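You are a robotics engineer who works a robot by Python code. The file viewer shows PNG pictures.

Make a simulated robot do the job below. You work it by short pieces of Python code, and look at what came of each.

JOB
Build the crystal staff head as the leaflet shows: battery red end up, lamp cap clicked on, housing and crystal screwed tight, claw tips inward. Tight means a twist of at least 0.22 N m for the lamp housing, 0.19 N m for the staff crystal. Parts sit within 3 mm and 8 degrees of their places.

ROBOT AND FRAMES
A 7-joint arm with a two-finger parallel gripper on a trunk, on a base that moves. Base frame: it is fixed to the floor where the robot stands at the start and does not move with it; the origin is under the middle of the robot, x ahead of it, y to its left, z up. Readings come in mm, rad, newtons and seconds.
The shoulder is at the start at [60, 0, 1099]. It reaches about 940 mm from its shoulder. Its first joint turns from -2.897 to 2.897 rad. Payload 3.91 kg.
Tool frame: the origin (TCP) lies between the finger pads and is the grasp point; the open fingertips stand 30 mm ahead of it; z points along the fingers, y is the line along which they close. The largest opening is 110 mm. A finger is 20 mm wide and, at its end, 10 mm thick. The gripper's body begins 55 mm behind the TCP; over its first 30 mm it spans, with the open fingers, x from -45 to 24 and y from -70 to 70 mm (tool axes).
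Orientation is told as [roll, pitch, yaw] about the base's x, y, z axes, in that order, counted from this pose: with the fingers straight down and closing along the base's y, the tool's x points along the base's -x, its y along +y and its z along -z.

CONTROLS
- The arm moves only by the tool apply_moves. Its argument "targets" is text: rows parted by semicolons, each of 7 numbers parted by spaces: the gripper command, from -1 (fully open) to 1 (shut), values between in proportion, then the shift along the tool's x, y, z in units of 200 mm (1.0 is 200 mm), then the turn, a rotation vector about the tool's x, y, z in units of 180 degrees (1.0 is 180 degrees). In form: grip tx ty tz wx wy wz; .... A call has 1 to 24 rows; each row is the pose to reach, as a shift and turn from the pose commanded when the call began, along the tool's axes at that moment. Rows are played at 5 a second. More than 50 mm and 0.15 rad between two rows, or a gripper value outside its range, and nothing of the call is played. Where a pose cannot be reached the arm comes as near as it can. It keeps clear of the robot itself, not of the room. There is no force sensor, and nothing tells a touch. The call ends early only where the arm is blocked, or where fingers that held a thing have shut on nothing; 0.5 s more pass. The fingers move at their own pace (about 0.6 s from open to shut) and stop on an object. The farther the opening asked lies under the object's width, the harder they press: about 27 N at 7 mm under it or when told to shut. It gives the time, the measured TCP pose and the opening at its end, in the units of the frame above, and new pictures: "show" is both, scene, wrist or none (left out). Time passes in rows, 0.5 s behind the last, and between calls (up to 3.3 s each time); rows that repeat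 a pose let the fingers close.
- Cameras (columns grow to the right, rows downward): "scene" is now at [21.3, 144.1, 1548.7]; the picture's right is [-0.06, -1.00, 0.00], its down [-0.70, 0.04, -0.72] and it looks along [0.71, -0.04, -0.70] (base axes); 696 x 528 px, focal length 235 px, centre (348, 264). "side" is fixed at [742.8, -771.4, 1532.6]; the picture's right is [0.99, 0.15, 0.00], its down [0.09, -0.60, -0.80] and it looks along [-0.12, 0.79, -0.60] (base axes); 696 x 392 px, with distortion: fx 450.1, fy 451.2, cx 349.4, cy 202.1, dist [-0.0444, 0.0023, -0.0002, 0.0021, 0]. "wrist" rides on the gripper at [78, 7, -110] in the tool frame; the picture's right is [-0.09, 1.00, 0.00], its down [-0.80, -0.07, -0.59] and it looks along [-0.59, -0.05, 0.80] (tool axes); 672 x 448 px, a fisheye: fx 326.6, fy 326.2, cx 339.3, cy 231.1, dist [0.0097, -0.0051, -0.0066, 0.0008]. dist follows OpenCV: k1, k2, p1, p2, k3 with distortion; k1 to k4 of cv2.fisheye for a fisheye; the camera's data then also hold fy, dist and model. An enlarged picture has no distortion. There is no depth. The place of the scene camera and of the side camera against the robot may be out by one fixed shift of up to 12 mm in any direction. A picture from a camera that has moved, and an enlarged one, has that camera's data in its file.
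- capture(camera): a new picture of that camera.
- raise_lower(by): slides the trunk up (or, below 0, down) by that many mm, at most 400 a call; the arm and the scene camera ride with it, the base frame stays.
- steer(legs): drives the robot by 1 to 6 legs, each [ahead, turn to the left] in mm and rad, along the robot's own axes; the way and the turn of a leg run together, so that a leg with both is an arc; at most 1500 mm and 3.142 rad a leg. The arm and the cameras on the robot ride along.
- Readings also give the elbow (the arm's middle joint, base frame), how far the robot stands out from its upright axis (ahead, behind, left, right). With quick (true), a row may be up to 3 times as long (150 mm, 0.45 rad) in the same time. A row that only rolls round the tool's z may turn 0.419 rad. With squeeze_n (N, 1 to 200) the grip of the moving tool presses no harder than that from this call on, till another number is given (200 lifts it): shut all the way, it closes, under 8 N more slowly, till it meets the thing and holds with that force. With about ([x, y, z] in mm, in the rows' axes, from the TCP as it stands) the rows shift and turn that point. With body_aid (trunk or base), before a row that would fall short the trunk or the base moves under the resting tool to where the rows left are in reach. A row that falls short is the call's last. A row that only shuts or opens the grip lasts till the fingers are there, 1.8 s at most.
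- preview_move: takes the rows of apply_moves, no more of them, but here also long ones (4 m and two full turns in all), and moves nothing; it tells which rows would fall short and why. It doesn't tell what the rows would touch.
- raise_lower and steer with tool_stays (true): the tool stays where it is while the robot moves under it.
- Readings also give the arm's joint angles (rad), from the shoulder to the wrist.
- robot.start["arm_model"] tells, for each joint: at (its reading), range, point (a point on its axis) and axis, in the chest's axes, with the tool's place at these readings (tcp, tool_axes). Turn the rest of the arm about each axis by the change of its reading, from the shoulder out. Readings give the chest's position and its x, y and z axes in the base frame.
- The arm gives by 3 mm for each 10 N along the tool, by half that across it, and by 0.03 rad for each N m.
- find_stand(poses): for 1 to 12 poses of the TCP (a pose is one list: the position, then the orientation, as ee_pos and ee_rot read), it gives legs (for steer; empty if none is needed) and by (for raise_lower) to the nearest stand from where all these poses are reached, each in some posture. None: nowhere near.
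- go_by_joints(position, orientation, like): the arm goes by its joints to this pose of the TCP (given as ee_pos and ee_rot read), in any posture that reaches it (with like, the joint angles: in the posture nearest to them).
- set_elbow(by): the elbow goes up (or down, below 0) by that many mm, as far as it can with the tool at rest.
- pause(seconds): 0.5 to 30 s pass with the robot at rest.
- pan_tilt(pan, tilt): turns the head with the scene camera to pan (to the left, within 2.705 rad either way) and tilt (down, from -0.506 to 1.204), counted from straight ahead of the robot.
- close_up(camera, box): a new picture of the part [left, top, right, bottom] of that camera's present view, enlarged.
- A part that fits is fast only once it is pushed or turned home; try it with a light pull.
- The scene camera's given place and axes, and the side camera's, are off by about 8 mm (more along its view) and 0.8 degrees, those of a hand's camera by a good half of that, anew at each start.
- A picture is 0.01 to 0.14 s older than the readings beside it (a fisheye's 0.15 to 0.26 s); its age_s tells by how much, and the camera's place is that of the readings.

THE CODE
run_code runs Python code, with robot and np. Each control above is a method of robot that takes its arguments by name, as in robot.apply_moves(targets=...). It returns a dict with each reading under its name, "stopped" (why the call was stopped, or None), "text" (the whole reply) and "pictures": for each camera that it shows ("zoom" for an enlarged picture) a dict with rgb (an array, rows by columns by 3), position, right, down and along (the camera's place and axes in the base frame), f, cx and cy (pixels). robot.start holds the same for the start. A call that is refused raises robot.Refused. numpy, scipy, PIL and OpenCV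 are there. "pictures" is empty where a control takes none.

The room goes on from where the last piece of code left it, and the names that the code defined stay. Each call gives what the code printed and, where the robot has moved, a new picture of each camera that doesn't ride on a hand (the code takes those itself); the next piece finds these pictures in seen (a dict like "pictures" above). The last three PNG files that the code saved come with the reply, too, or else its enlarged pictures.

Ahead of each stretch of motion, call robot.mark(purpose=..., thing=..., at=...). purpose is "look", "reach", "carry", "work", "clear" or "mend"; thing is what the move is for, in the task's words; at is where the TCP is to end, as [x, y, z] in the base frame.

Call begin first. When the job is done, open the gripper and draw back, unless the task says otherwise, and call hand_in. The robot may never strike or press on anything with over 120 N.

Request:
begin()

```text
The code runs in /workdir/runs/start0.
time_s: 0.0
ee_pos: [323.2, -255.4, 1117.4]
ee_rot: [0.0, 0.0, 0.001]
gripper_width: 110.0
joint angles: [-0.164, 0.059, -0.965, 2.101, 0.058, 1.009, -0.831]
elbow: [109.2, -23.2, 1475.2]
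trunk travel left (down, up): [-544.0, 66.0]
robot x, y, heading: [-0.8, -0.1, -0.0]
stands out: [381.0, 250.0, 258.0, 325.0]
chest position: [-0.3, -0.4, 1100.9]
chest axes: [[1.0, 0.0, 0.0], [0.0, 1.0, 0.0], [0.0, 0.0, 1.0]]
head pan, tilt: [-0.061, 0.771]
at 0 s; pictures: scene, side
```

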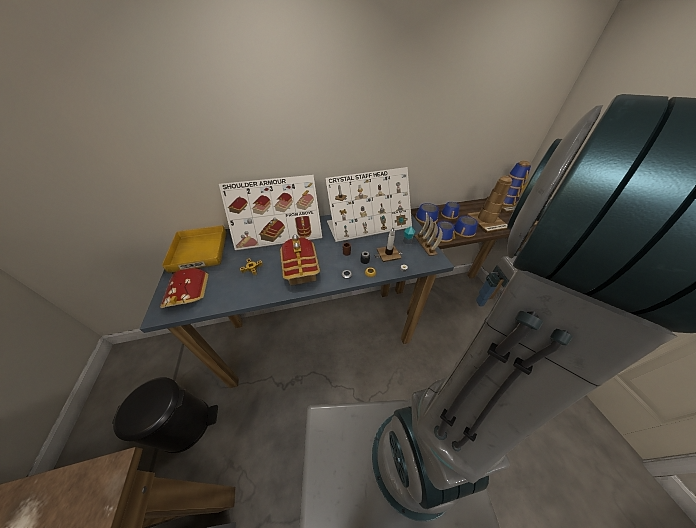

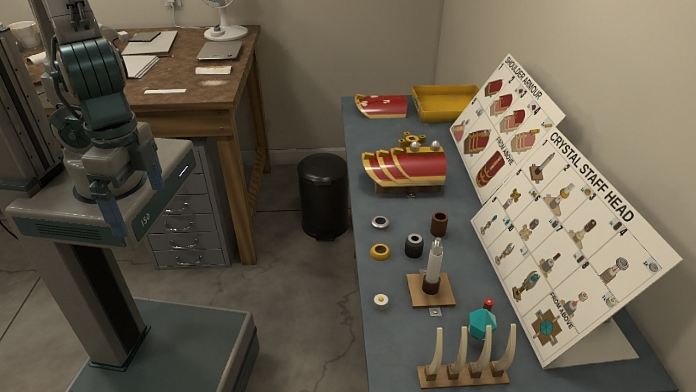

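```python
from PIL import Image
import cv2, json
def sv(p,n): Image.fromarray(p['rgb']).save(n)
r=robot.close_up(camera="scene",box=[320,160,420,250]); sv(r['pictures']['zoom'],'a.png'); print(r['text'])
r=robot.close_up(camera="side",box=[465,120,696,375]); sv(r['pictures']['zoom'],'b.png')
r=robot.close_up(camera="side",box=[350,195,540,392]); sv(r['pictures']['zoom'],'c.png')
print(robot.start.keys()); print(robot.start['arm_model'])
```

```text
5.87 times; it has an f, cx and cy of its own
dict_keys(['stopped', 'text', 'time_s', 'ee_pos', 'ee_rot', 'gripper_width', 'joint angles', 'elbow', 'trunk travel left (down, up)', 'robot x, y, heading', 'stands out', 'chest position', 'chest axes', 'head pan, tilt', 'pictures', 'arm_model'])
{'at': [-0.16476, 0.05899, -0.96499, 2.10103, 0.05725, 1.0081, -0.83008], 'range': [[-2.86234, 2.86234], [-1.46608, 2.05949], [-2.56563, 2.56563], [0.03491, 2.56563], [-2.86234, 2.86234], [-2.00713, 2.00713], [-3.00197, 3.00197]], 'point': [[60.0, 0.0, -159.9], [60.0, 0.0, 0.1], [66.6, 1.1, 113.9], [108.4, -23.5, 378.1], [187.5, -106.8, 350.3], [323.3, -255.3, 223.2], [323.3, -255.3, 153.2]], 'axis': [[0.0, 0.0, -1.0], [-0.1641, 0.9865, 0.0], [0.0581, 0.0097, 0.9983], [0.7161, 0.6963, -0.0484], [0.5707, -0.624, -0.5337], [0.7379, 0.6749, 0.0], [-0.0002, 0.0002, -1.0]], 'slides': [False, False, False, False, False, False, False], 'tcp': [323.3, -255.2, 18.2], 'tool_axes': [[-1.0, 0.0, 0.0002], [0.0, 1.0, 0.0002], [-0.0002, 0.0002, -1.0]]}
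at 0 s; pictures: a.png, b.png, c.png
```

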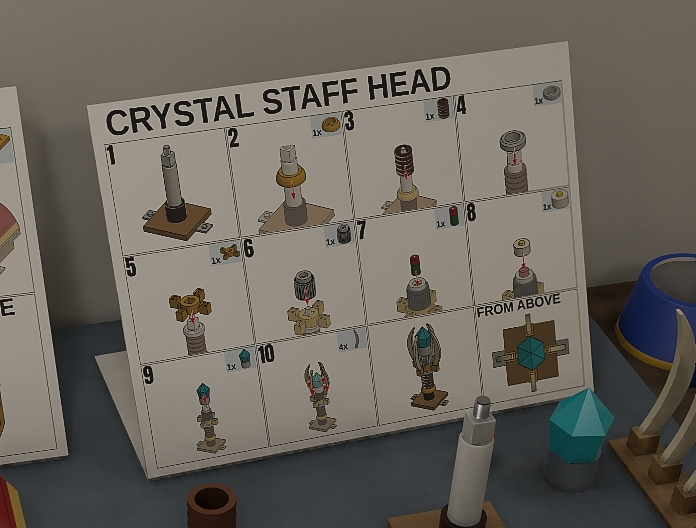

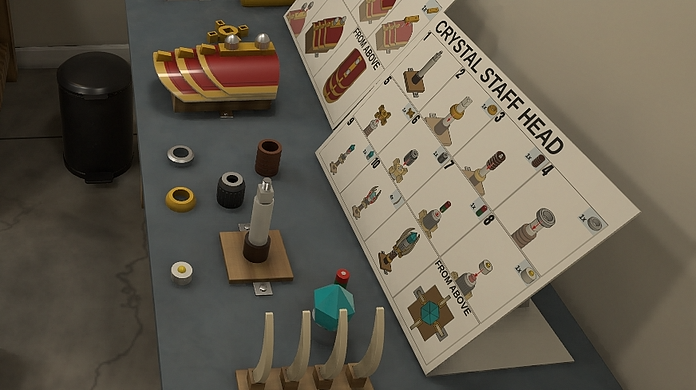

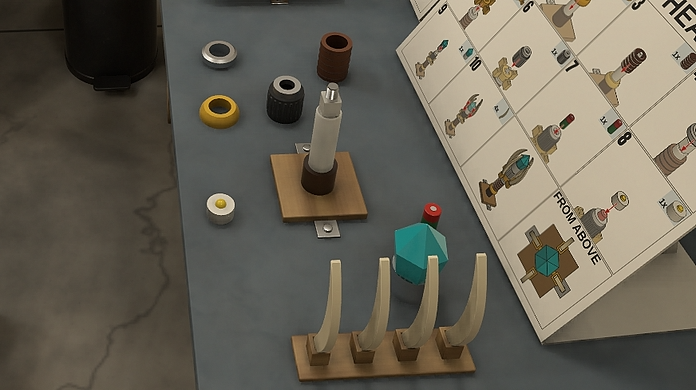

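```python
def zoom(cam,box,n=None,scale=1):
    r=robot.close_up(camera=cam,box=box); p=r['pictures']['zoom']
    if n:
        im=Image.fromarray(p['rgb'])
        if scale!=1: im=im.resize((int(im.width*scale),int(im.height*scale)),Image.LANCZOS)
        im.save(n)
    return p
zoom("scene",[325,172,375,210],'a.png',1.8)
zoom("scene",[365,168,415,206],'b.png',1.8)
zoom("scene",[330,200,380,238],'c.png',1.8);
```

```text
at 0 s; pictures: a.png, b.png, c.png
```

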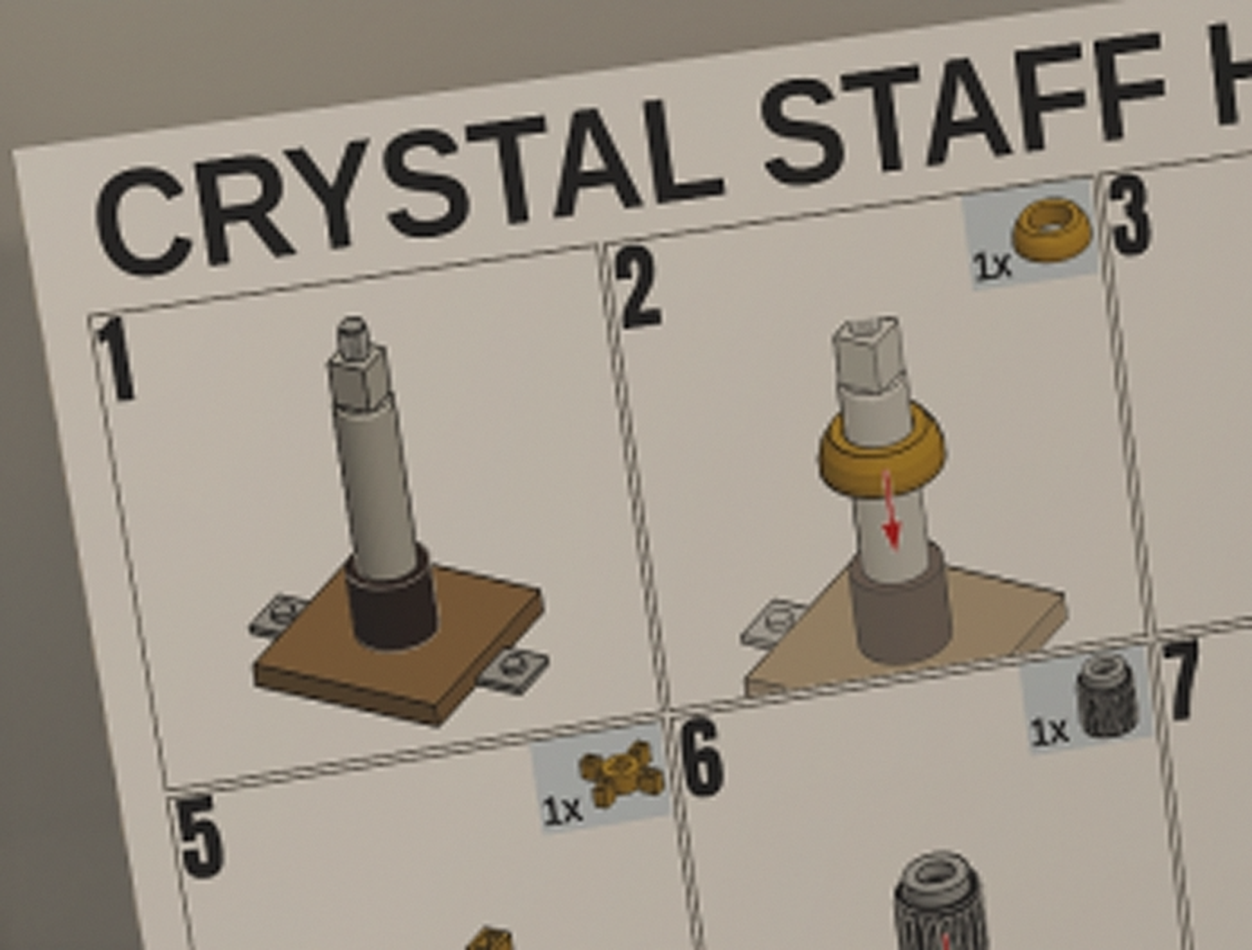

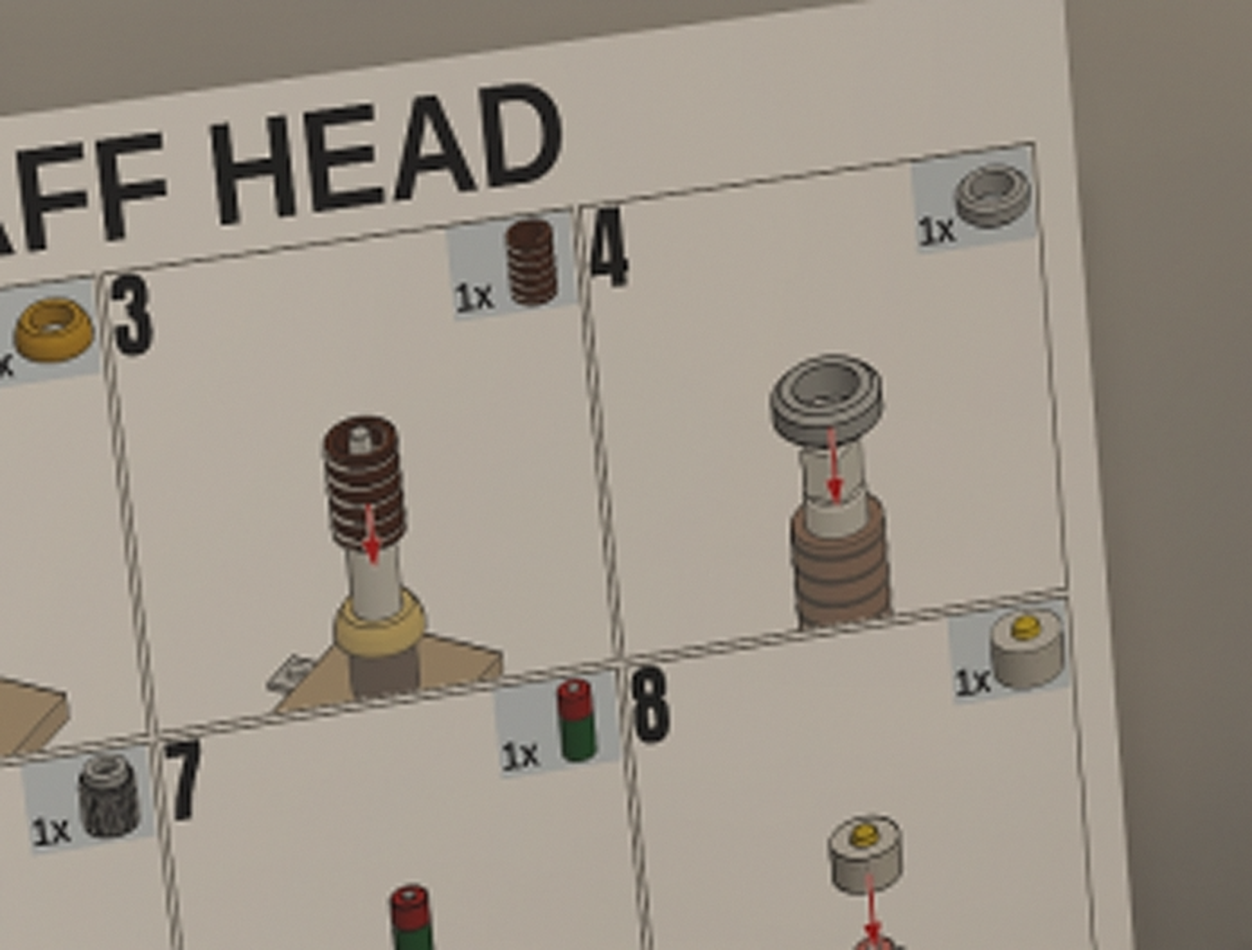

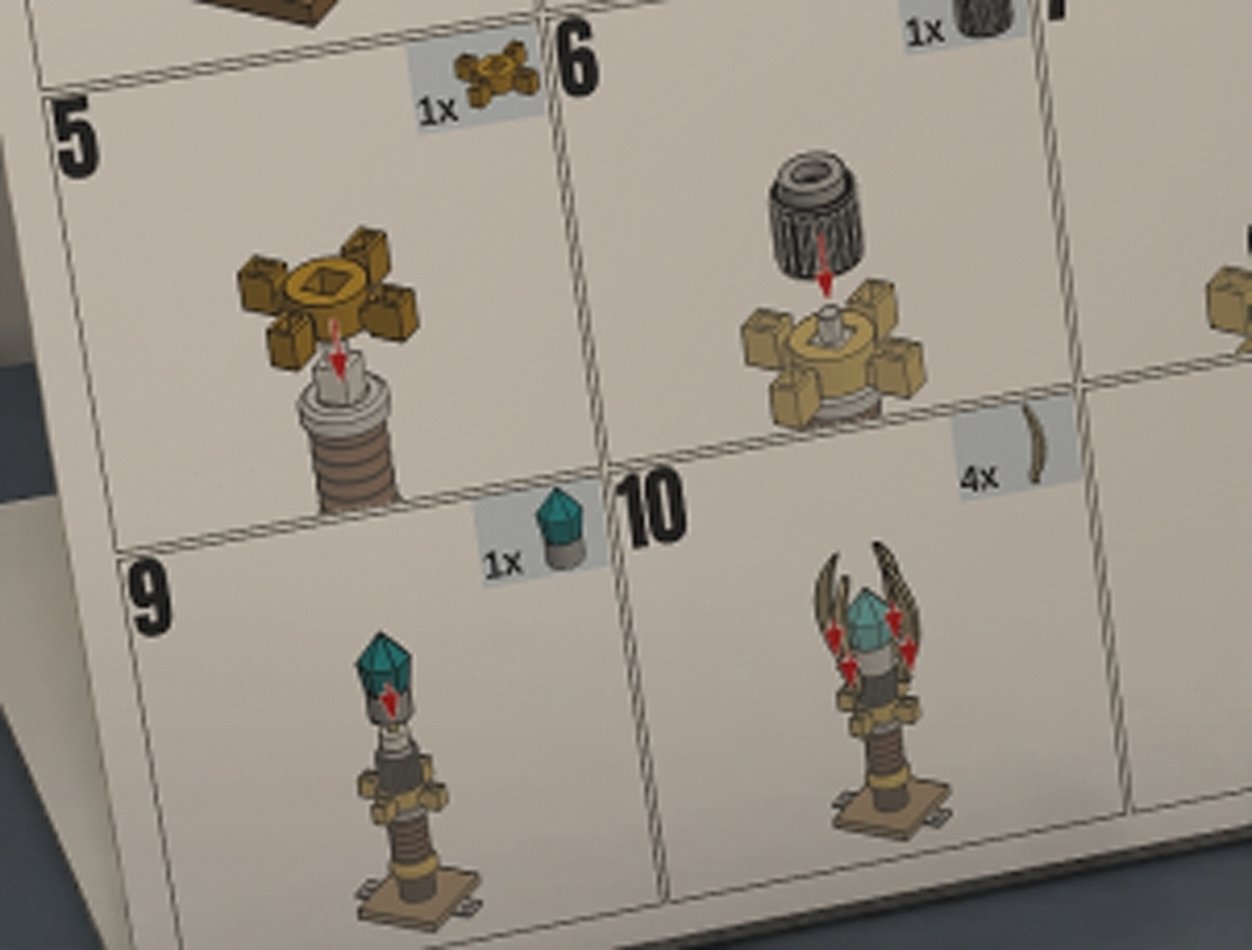

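```python
zoom("scene",[368,192,418,230],'a.png',1.8)
zoom("scene",[335,212,450,290],'b.png',1.8)
zoom("scene",[215,225,330,300],'c.png',1.8);
```

```text
at 0 s; pictures: a.png, b.png, c.png
```

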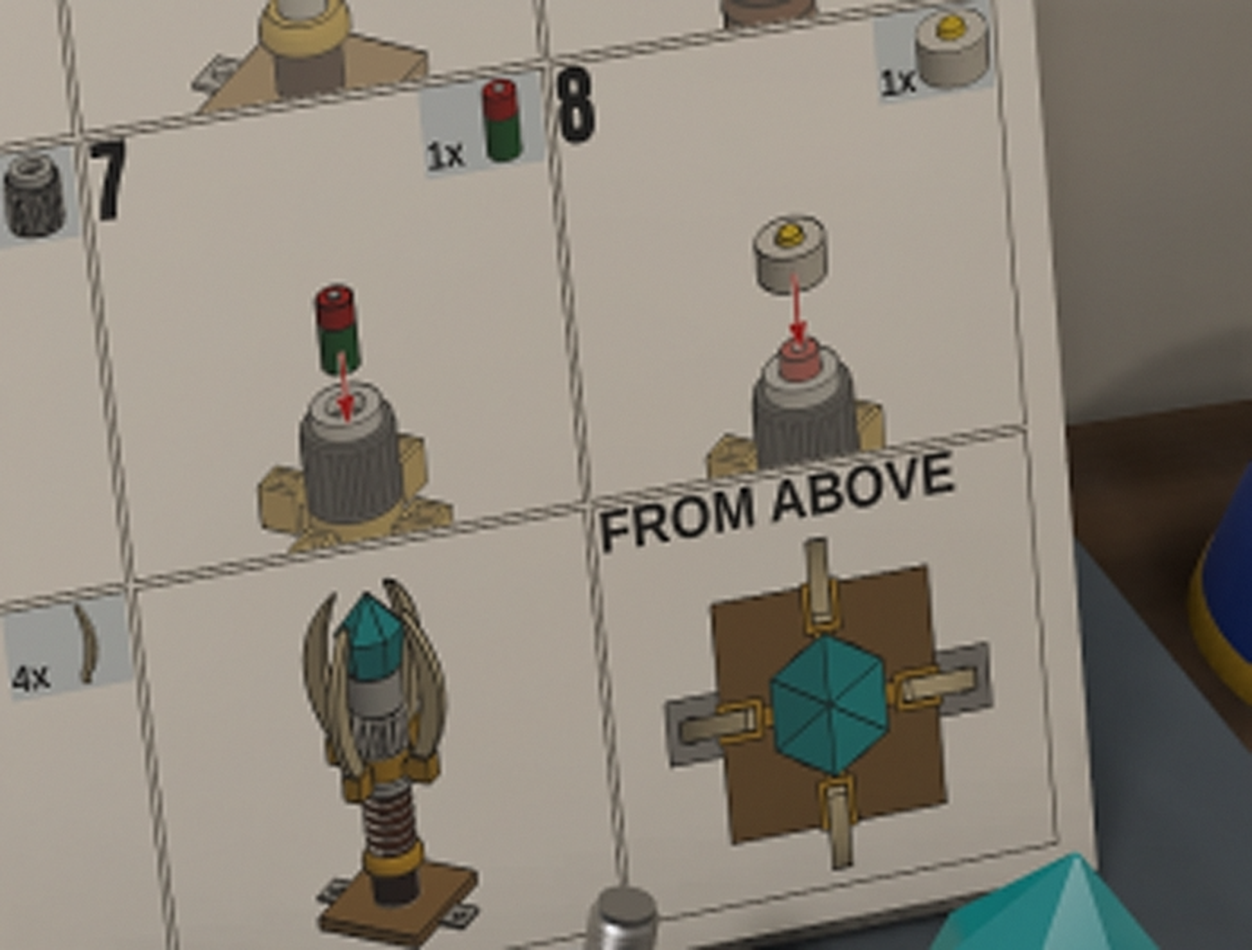

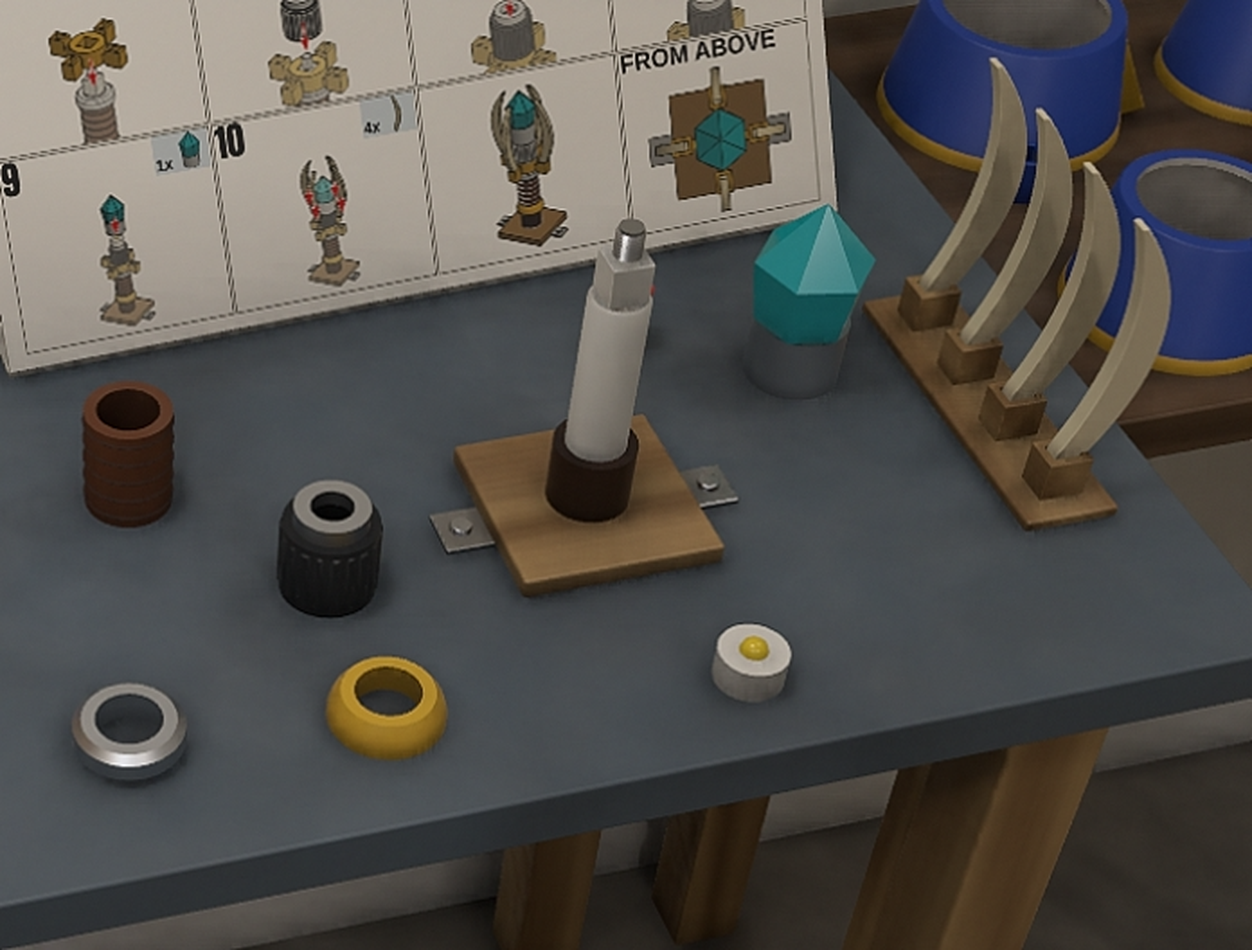

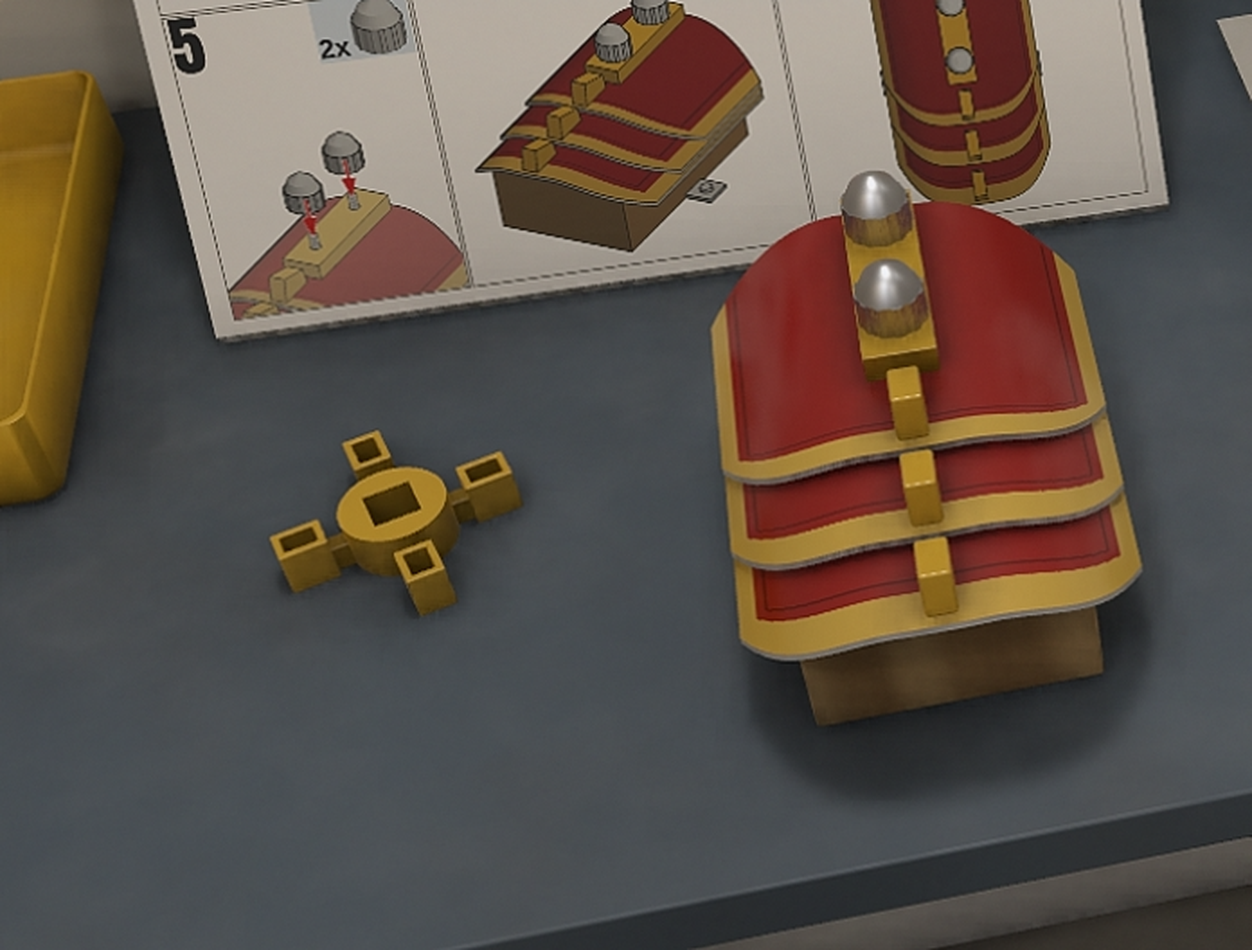

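```python
Z={}
Z['sc1']=zoom("scene",[335,212,450,299],'a.png',2)
Z['sd1']=zoom("side",[360,200,476,265],'b.png',2)
Z['sd2']=zoom("side",[360,258,476,323],'c.png',2)
for k,p in Z.items(): print(k,{a:(b if a!='rgb' else b.shape) for a,b in p.items()})
w=robot.capture(camera='wrist'); p=w['pictures']['wrist']; print({a:(b if a!='rgb' else b.shape) for a,b in p.items()}); W0=p
for k,p in robot.start['pictures'].items(): print(k,{a:(b if a!='rgb' else b.shape) for a,b in p.items()})
```

```text
sc1 {'position': array([  21.3,  144.1, 1548.7]), 'right': array([-0.061 , -0.9981,  0.    ]), 'down': array([-0.6965,  0.0426, -0.7163]), 'along': array([ 0.715 , -0.0437, -0.6978]), 'f': 1419.8, 'cx': 78.7, 'cy': 315.4, 'age_s': 0.016, 'rgb': (528, 696, 3)}
sd1 {'position': array([ 742.8, -771.4, 1532.6]), 'right': array([0.9882, 0.1535, 0.    ]), 'down': array([ 0.0927, -0.5967, -0.7971]), 'along': array([-0.1223,  0.7876, -0.6039]), 'f': 2693.0, 'cx': -63.3, 'cy': 12.6, 'age_s': 0.029, 'rgb': (390, 696, 3)}
sd2 {'position': array([ 742.8, -771.4, 1532.6]), 'right': array([0.9882, 0.1535, 0.    ]), 'down': array([ 0.0927, -0.5967, -0.7971]), 'along': array([-0.1223,  0.7876, -0.6039]), 'f': 2679.3, 'cx': -62.0, 'cy': -332.4, 'age_s': 0.029, 'rgb': (390, 696, 3)}
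{'position': array([ 244.9, -248.7, 1228.2]), 'right': array([ 8.92e-02,  9.96e-01, -3.00e-04]), 'down': array([ 0.8019, -0.0715,  0.5932]), 'along': array([ 0.5908, -0.0532, -0.805 ]), 'f': 326.6, 'cx': 339.3, 'cy': 231.1, 'fy': 326.2, 'dist': array([ 0.0097, -0.0051, -0.0066,  0.0008]), 'model': 'fisheye', 'age_s': 0.177, 'rgb': (448, 672, 3)}
scene {'position': array([  21.3,  144.1, 1548.7]), 'right': array([-0.061 , -0.9981,  0.    ]), 'down': array([-0.6965,  0.0426, -0.7163]), 'along': array([ 0.715 , -0.0437, -0.6978]), 'f': 234.6, 'cx': 348.0, 'cy': 264.0, 'age_s': 0.016, 'rgb': (528, 696, 3)}
wrist {'position': array([ 244.9, -248.7, 1228.2]), 'right': array([ 8.92e-02,  9.96e-01, -3.00e-04]), 'down': array([ 0.8019, -0.0715,  0.5932]), 'along': array([ 0.5908, -0.0532, -0.805 ]), 'f': 326.6, 'cx': 339.3, 'cy': 231.1, 'fy': 326.2, 'dist': array([ 0.0097, -0.0051, -0.0066,  0.0008]), 'model': 'fisheye', 'age_s': 0.177, 'rgb': (448, 672, 3)}
side {'position': array([ 742.8, -771.4, 1532.6]), 'right': array([0.9882, 0.1535, 0.    ]), 'down': array([ 0.0927, -0.5967, -0.7971]), 'along': array([-0.1223,  0.7876, -0.6039]), 'f': 450.1, 'cx': 349.4, 'cy': 202.1, 'fy': 451.2, 'dist': array([-0.0444,  0.0023, -0.0002,  0.0021,  0.    ]), 'model': 'radial', 'age_s': 0.029, 'rgb': (392, 696, 3)}
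at 0 s; pictures: a.png, b.png, c.png
```

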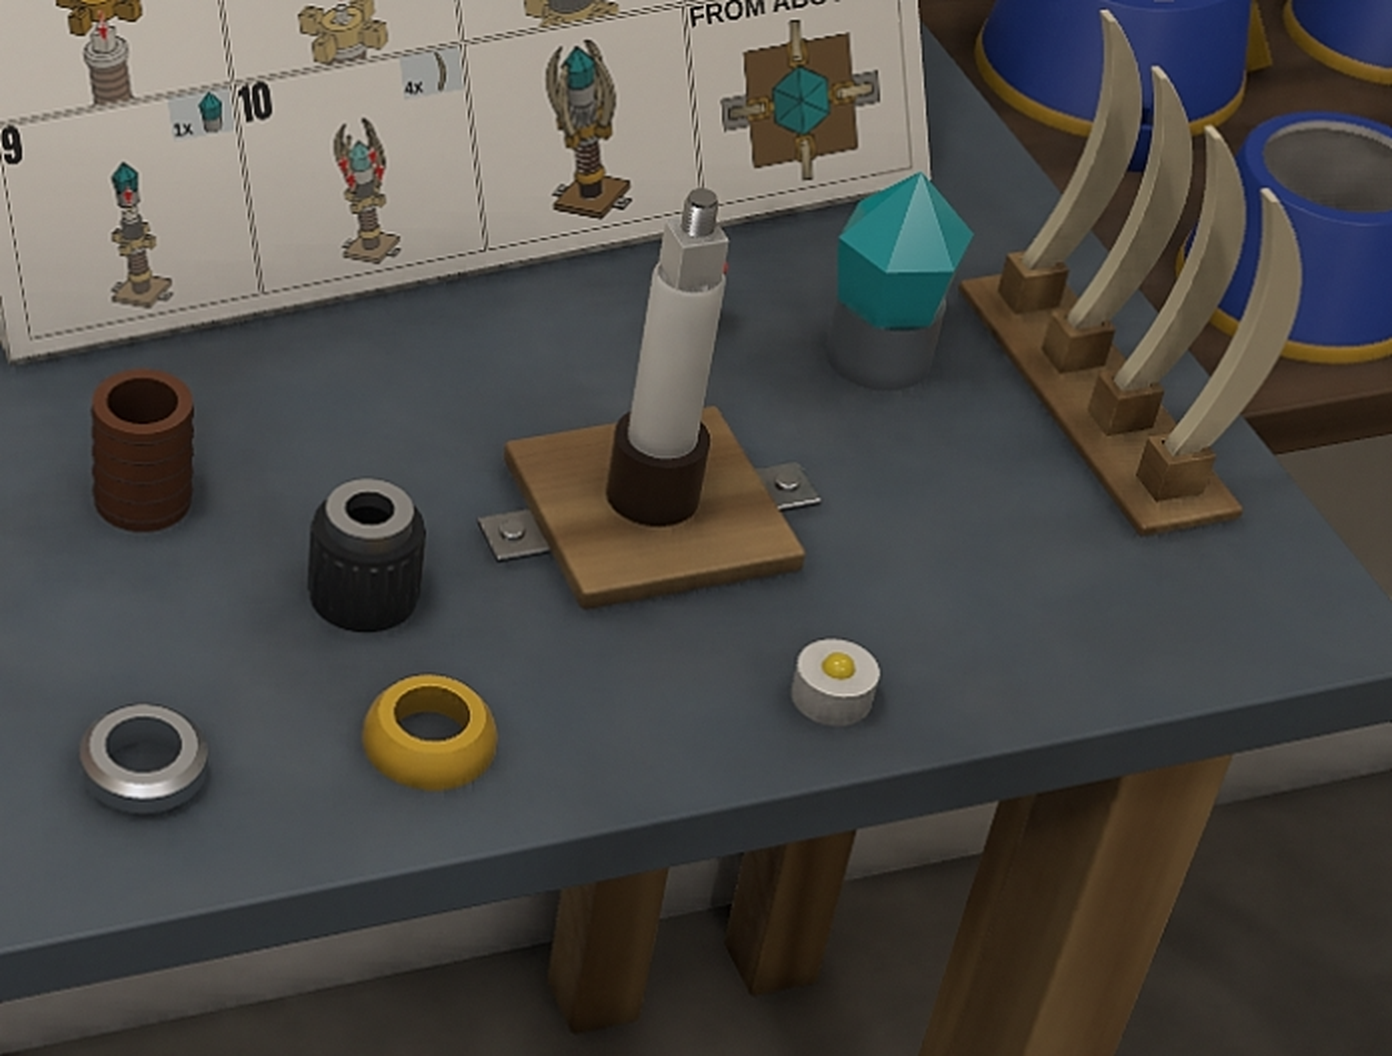

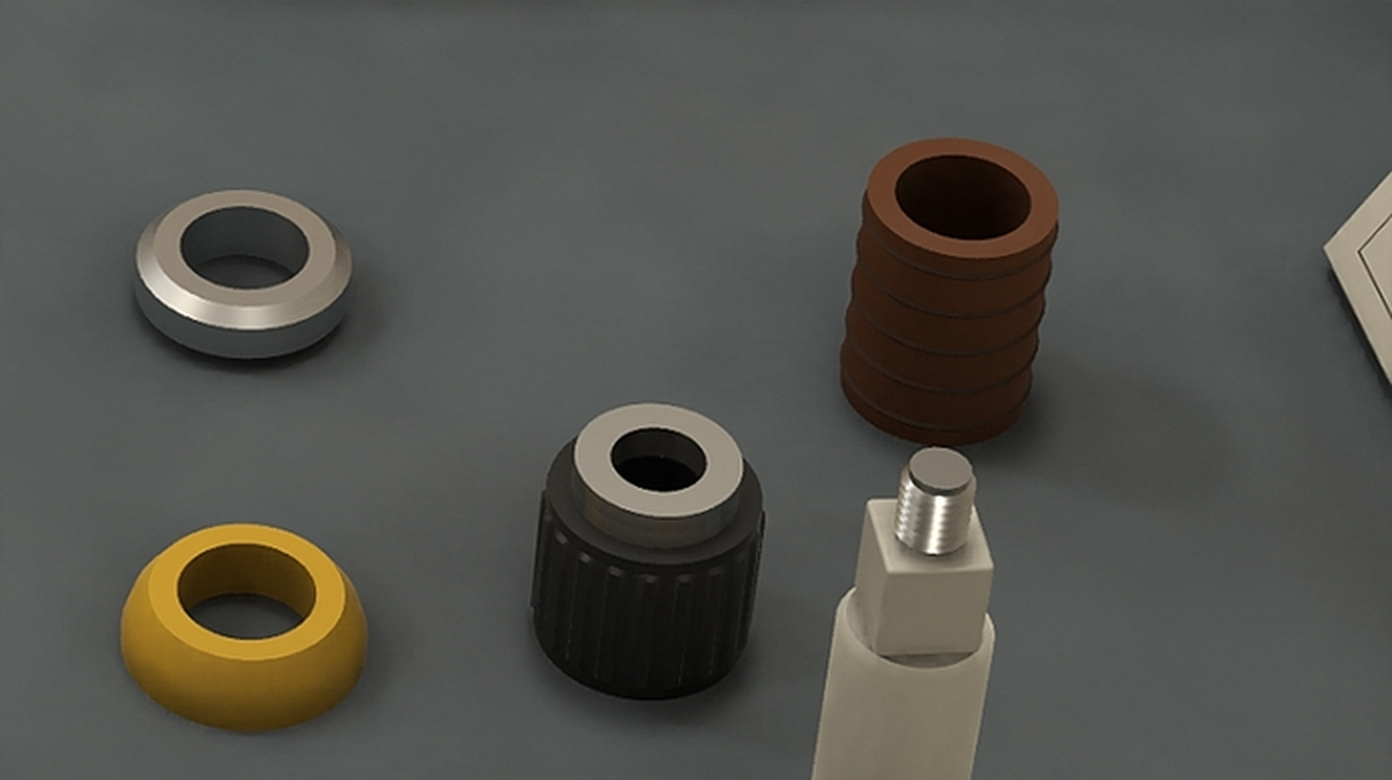

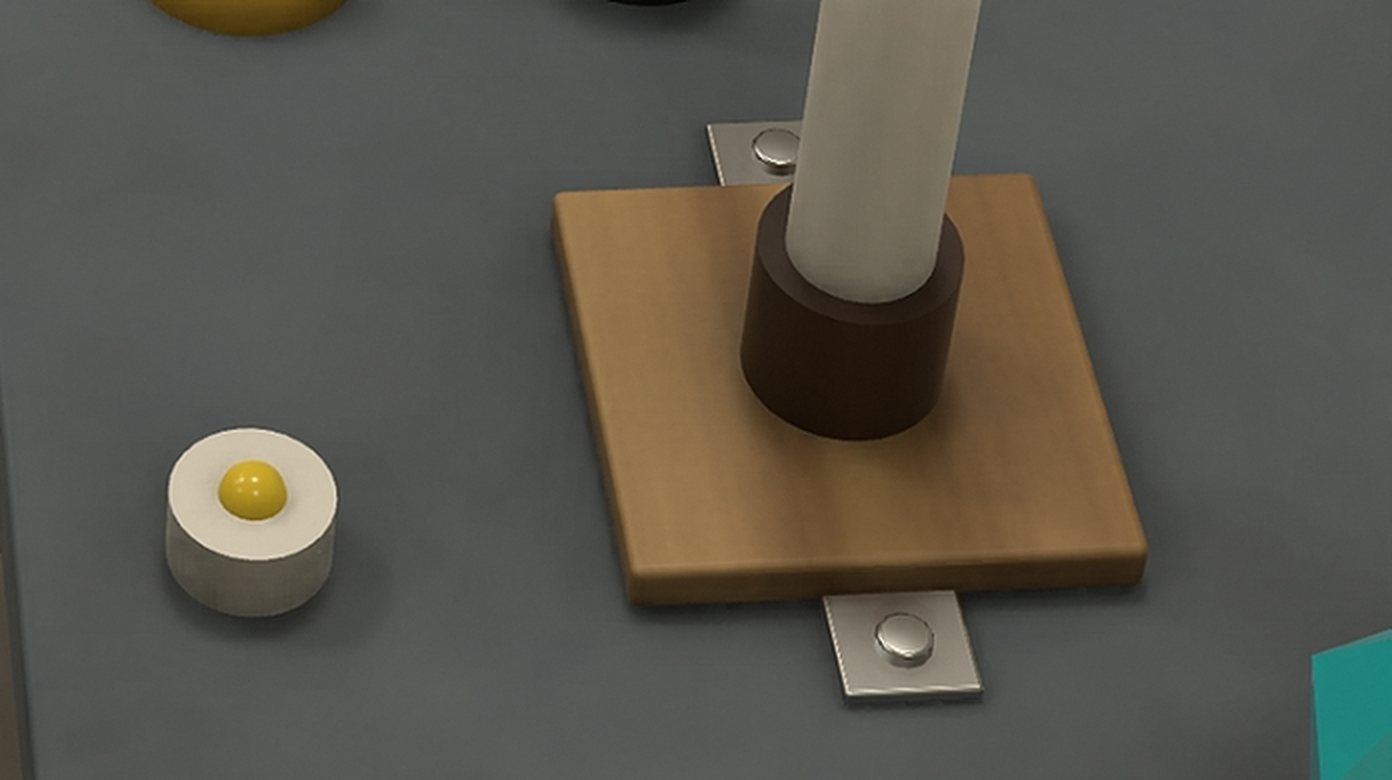

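```python
Z['sd3']=zoom("side",[420,290,536,355],'a.png',2)
Z['sd4']=zoom("side",[410,327,526,392],'b.png',2)
Z['sd5']=zoom("side",[355,115,471,180],'c.png',2)
def Rcam(p): 
    R=np.array([p['right'],p['down'],p['along']]).T
    U,S,Vt=np.linalg.svd(R); return U@Vt
def ray(p,u,v,s=1):
    u=(u+0.5)/s-0.5 if s!=1 else u; v=(v+0.5)/s-0.5 if s!=1 else v
    fy=p.get('fy',p['f'])
    K=np.array([[p['f'],0,p['cx']],[0,fy,p['cy']],[0,0,1.]])
    pt=np.array([[[u,v]]],float)
    m=p.get('model')
    if m=='fisheye': xy=cv2.fisheye.undistortPoints(pt,K,np.array(p['dist'],float))[0,0]
    elif m=='radial': xy=cv2.undistortPoints(pt,K,np.array(p['dist'],float))[0,0]
    else: xy=np.array([(u-p['cx'])/p['f'],(v-p['cy'])/fy])
    d=Rcam(p)@np.array([xy[0],xy[1],1.]); return np.array(p['position'],float),d/np.linalg.norm(d)
def proj(p,X,s=1):
    X=np.atleast_2d(np.array(X,float)); c=(X-np.array(p['position']))@Rcam(p)
    fy=p.get('fy',p['f']); K=np.array([[p['f'],0,p['cx']],[0,fy,p['cy']],[0,0,1.]]); m=p.get('model')
    if m=='fisheye': uv=cv2.fisheye.projectPoints(c[None],np.zeros(3),np.zeros(3),K,np.array(p['dist'],float))[0][0]
    elif m=='radial': uv=cv2.projectPoints(c,np.zeros(3),np.zeros(3),K,np.array(p['dist'],float))[0][:,0]
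    else: uv=c[:,:2]/c[:,2:]*[p['f'],fy]+[p['cx'],p['cy']]
    return (uv+0.5)*s-0.5
def tri(rays):
    A=np.zeros((3,3));b=np.zeros(3)
    for o,d in rays:
        M=np.eye(3)-np.outer(d,d);A+=M;b+=M@o
    X=np.linalg.solve(A,b)
    return X,[round(float(np.linalg.norm(np.cross(X-o,d))),2) for o,d in rays]
def onz(r,z): o,d=r; return o+d*(z-o[2])/d[2]
np.set_printoptions(precision=2,suppress=True)
pts={'silver':(('sc1',143,745),('sd1',244,248)),'gold':(('sc1',432,713),('sd1',246,592)),'sleeve':(('sc1',143,401),('sd1',962,197)),
'housing':(('sc1',370,508),('sd1',658,460)),'stud':(('sc1',702,197),('sd1',940,468)),'cap':(('sc1',838,668),('sd2',252,494)),
'scrR':(('sc1',788,479),('sd2',904,635)),'scrL':(('sc1',512,528),('sd2',777,147)),
'c1':(('sc1',584,593),('sd2',555,194)),'c2':(('sc1',803,556),('sd2',631,572)),'c3':(('sc1',715,408),('sd2',1146,549)),'c4':(('sc1',506,443),('sd2',1031,175))}
for k,v in pts.items(): print(k,*tri([ray(Z[a],u,w,2) for a,u,w in v]))
```

```text
silver [693.14 102.04 824.75] [11.17, 11.17]
gold [704.01  -0.81 823.46] [11.05, 11.05]
sleeve [835.3   94.66 861.98] [10.48, 10.48]
housing [779.15  14.79 854.19] [10.64, 10.64]
stud [ 818.83 -100.27  958.84] [9.85, 9.85]
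cap [ 719.47 -149.51  822.8 ] [10.23, 10.23]
scrR [ 830.63 -156.61  815.26] [9.95, 9.95]
scrL [807.14 -44.94 816.09] [10.53, 10.53]
c1 [767.16 -65.84 818.65] [10.66, 10.66]
c2 [ 784.49 -151.97  817.39] [10.03, 10.03]
c3 [ 870.64 -135.05  819.11] [9.57, 9.57]
c4 [852.84 -48.79 819.7 ] [10.16, 10.16]
at 0 s; pictures: a.png, b.png, c.png
```

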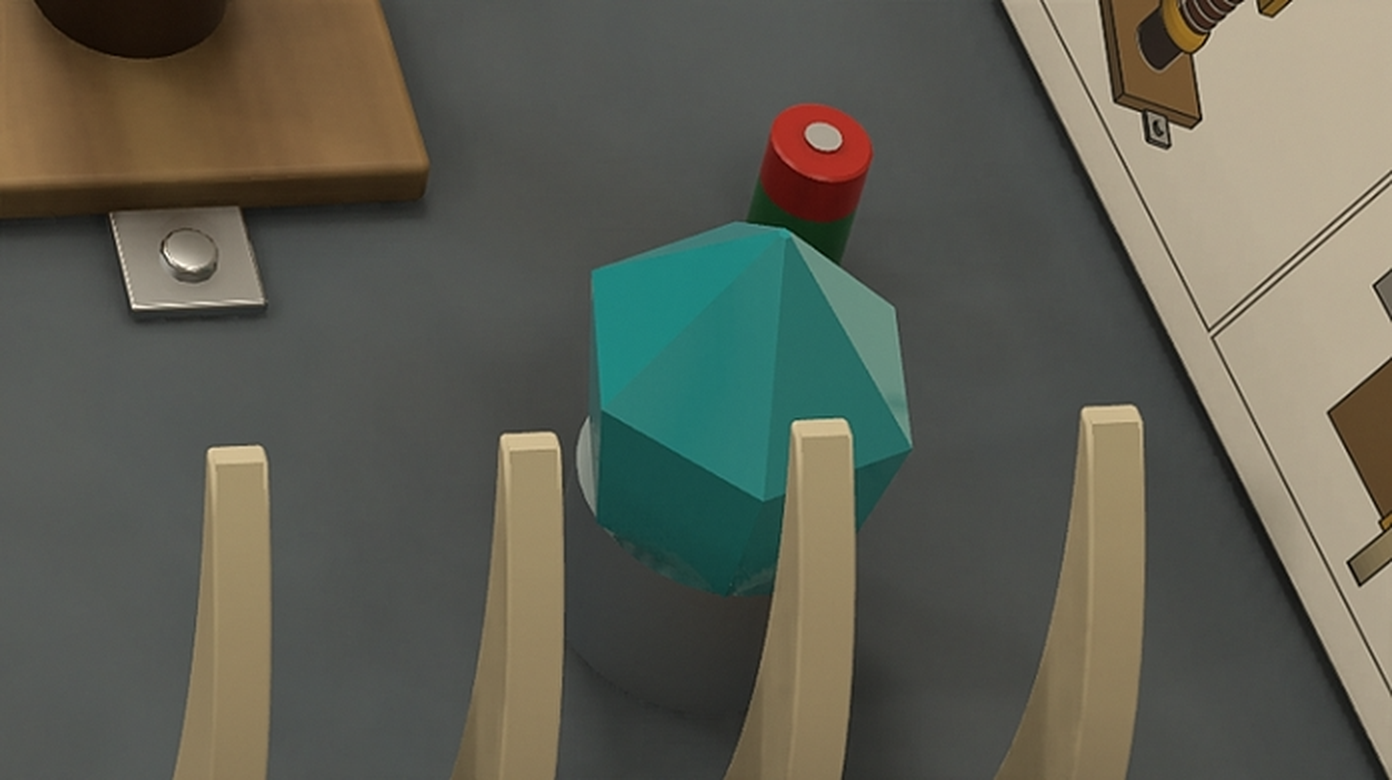

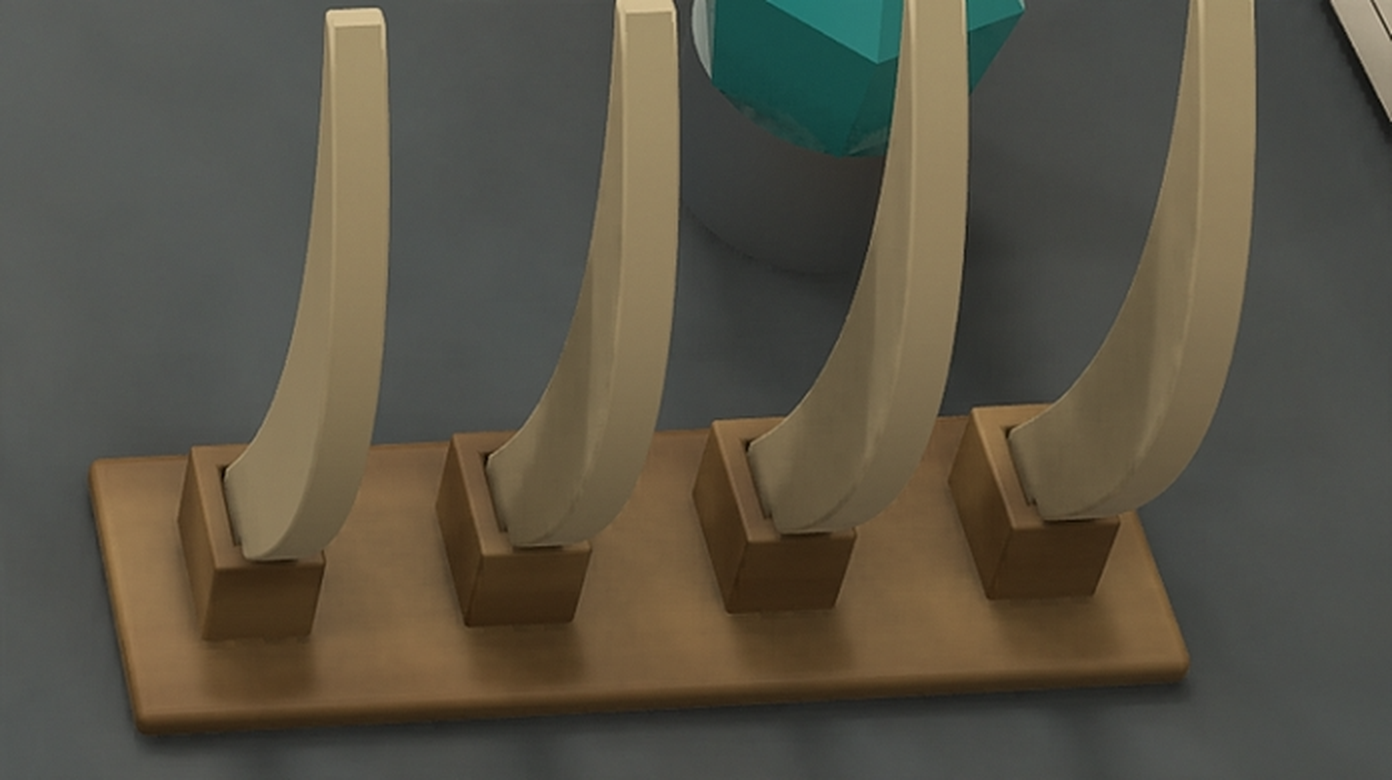

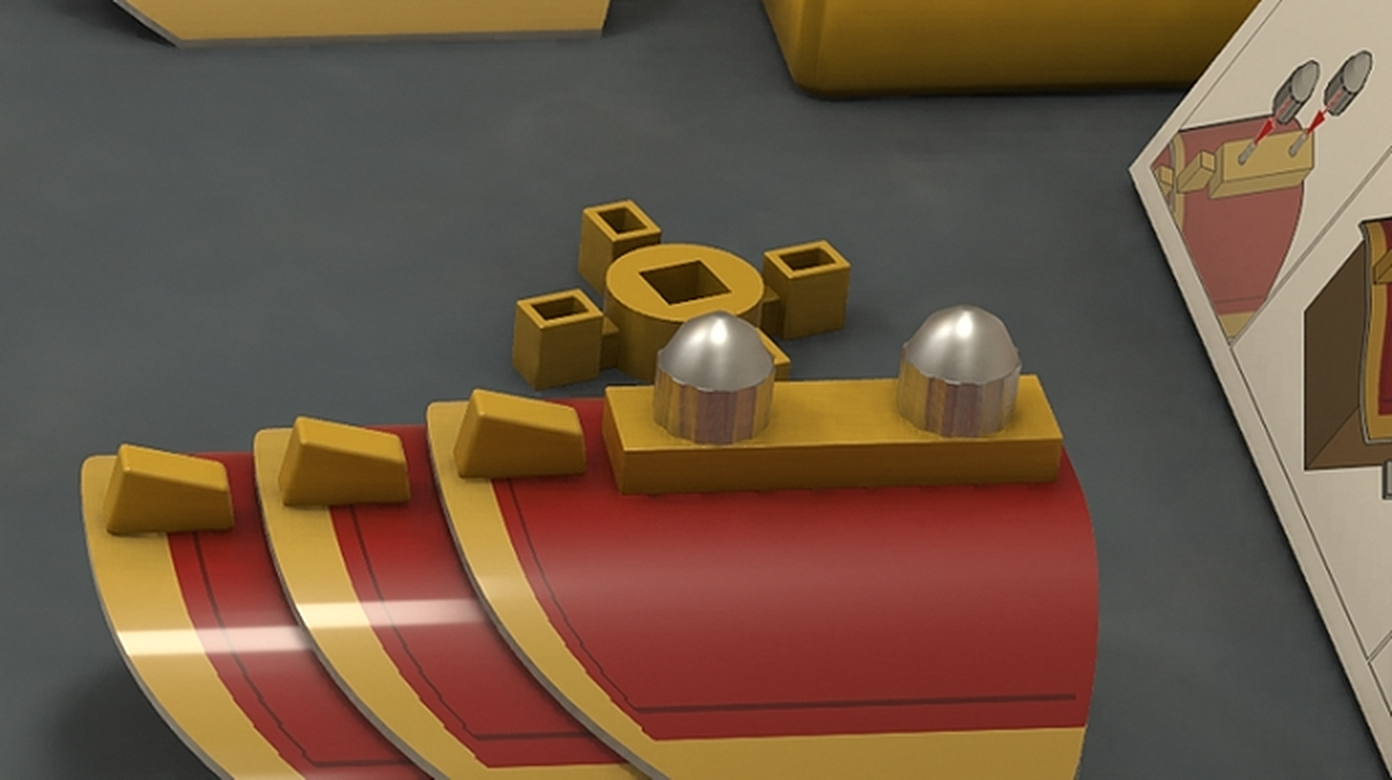

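```python
Image.fromarray(W0['rgb']).resize((1344,896),Image.LANCZOS).save('a.png')
Z['sdg']=zoom("side",[50,140,210,250],'b.png',2)
Z['sc2']=zoom("scene",[215,220,330,307],'c.png',2)
pts={'crys':(('sc1',921,173),('sd3',785,230)),'t1':(('sc1',1268,194),('sd3',237,453)),'t2':(('sc1',1212,132),('sd3',530,440)),'t3':(('sc1',1158,72),('sd3',821,427)),'t4':(('sc1',1108,15),('sd3',1111,413)),
'r1':(('sc1',1143,526),('sd4',93,462)),'r2':(('sc1',1241,508),('sd4',139,718)),}
for k,v in pts.items(): print(k,*tri([ray(Z[a],u,w,2) for a,u,w in v]))
```

```text
crys [ 909.61 -211.99  901.39] [9.2, 9.2]
t1 [ 821.32 -305.53  950.92] [9.07, 9.07]
t2 [ 859.96 -297.63  951.2 ] [8.88, 8.88]
t3 [ 898.68 -289.59  951.65] [8.99, 8.99]
t4 [ 937.21 -281.84  952.41] [8.9, 8.9]
r1 [ 798.44 -287.75  813.59] [9.47, 9.47]
r2 [ 806.7  -329.07  813.34] [9.49, 9.49]
at 0 s; pictures: a.png, b.png, c.png
```

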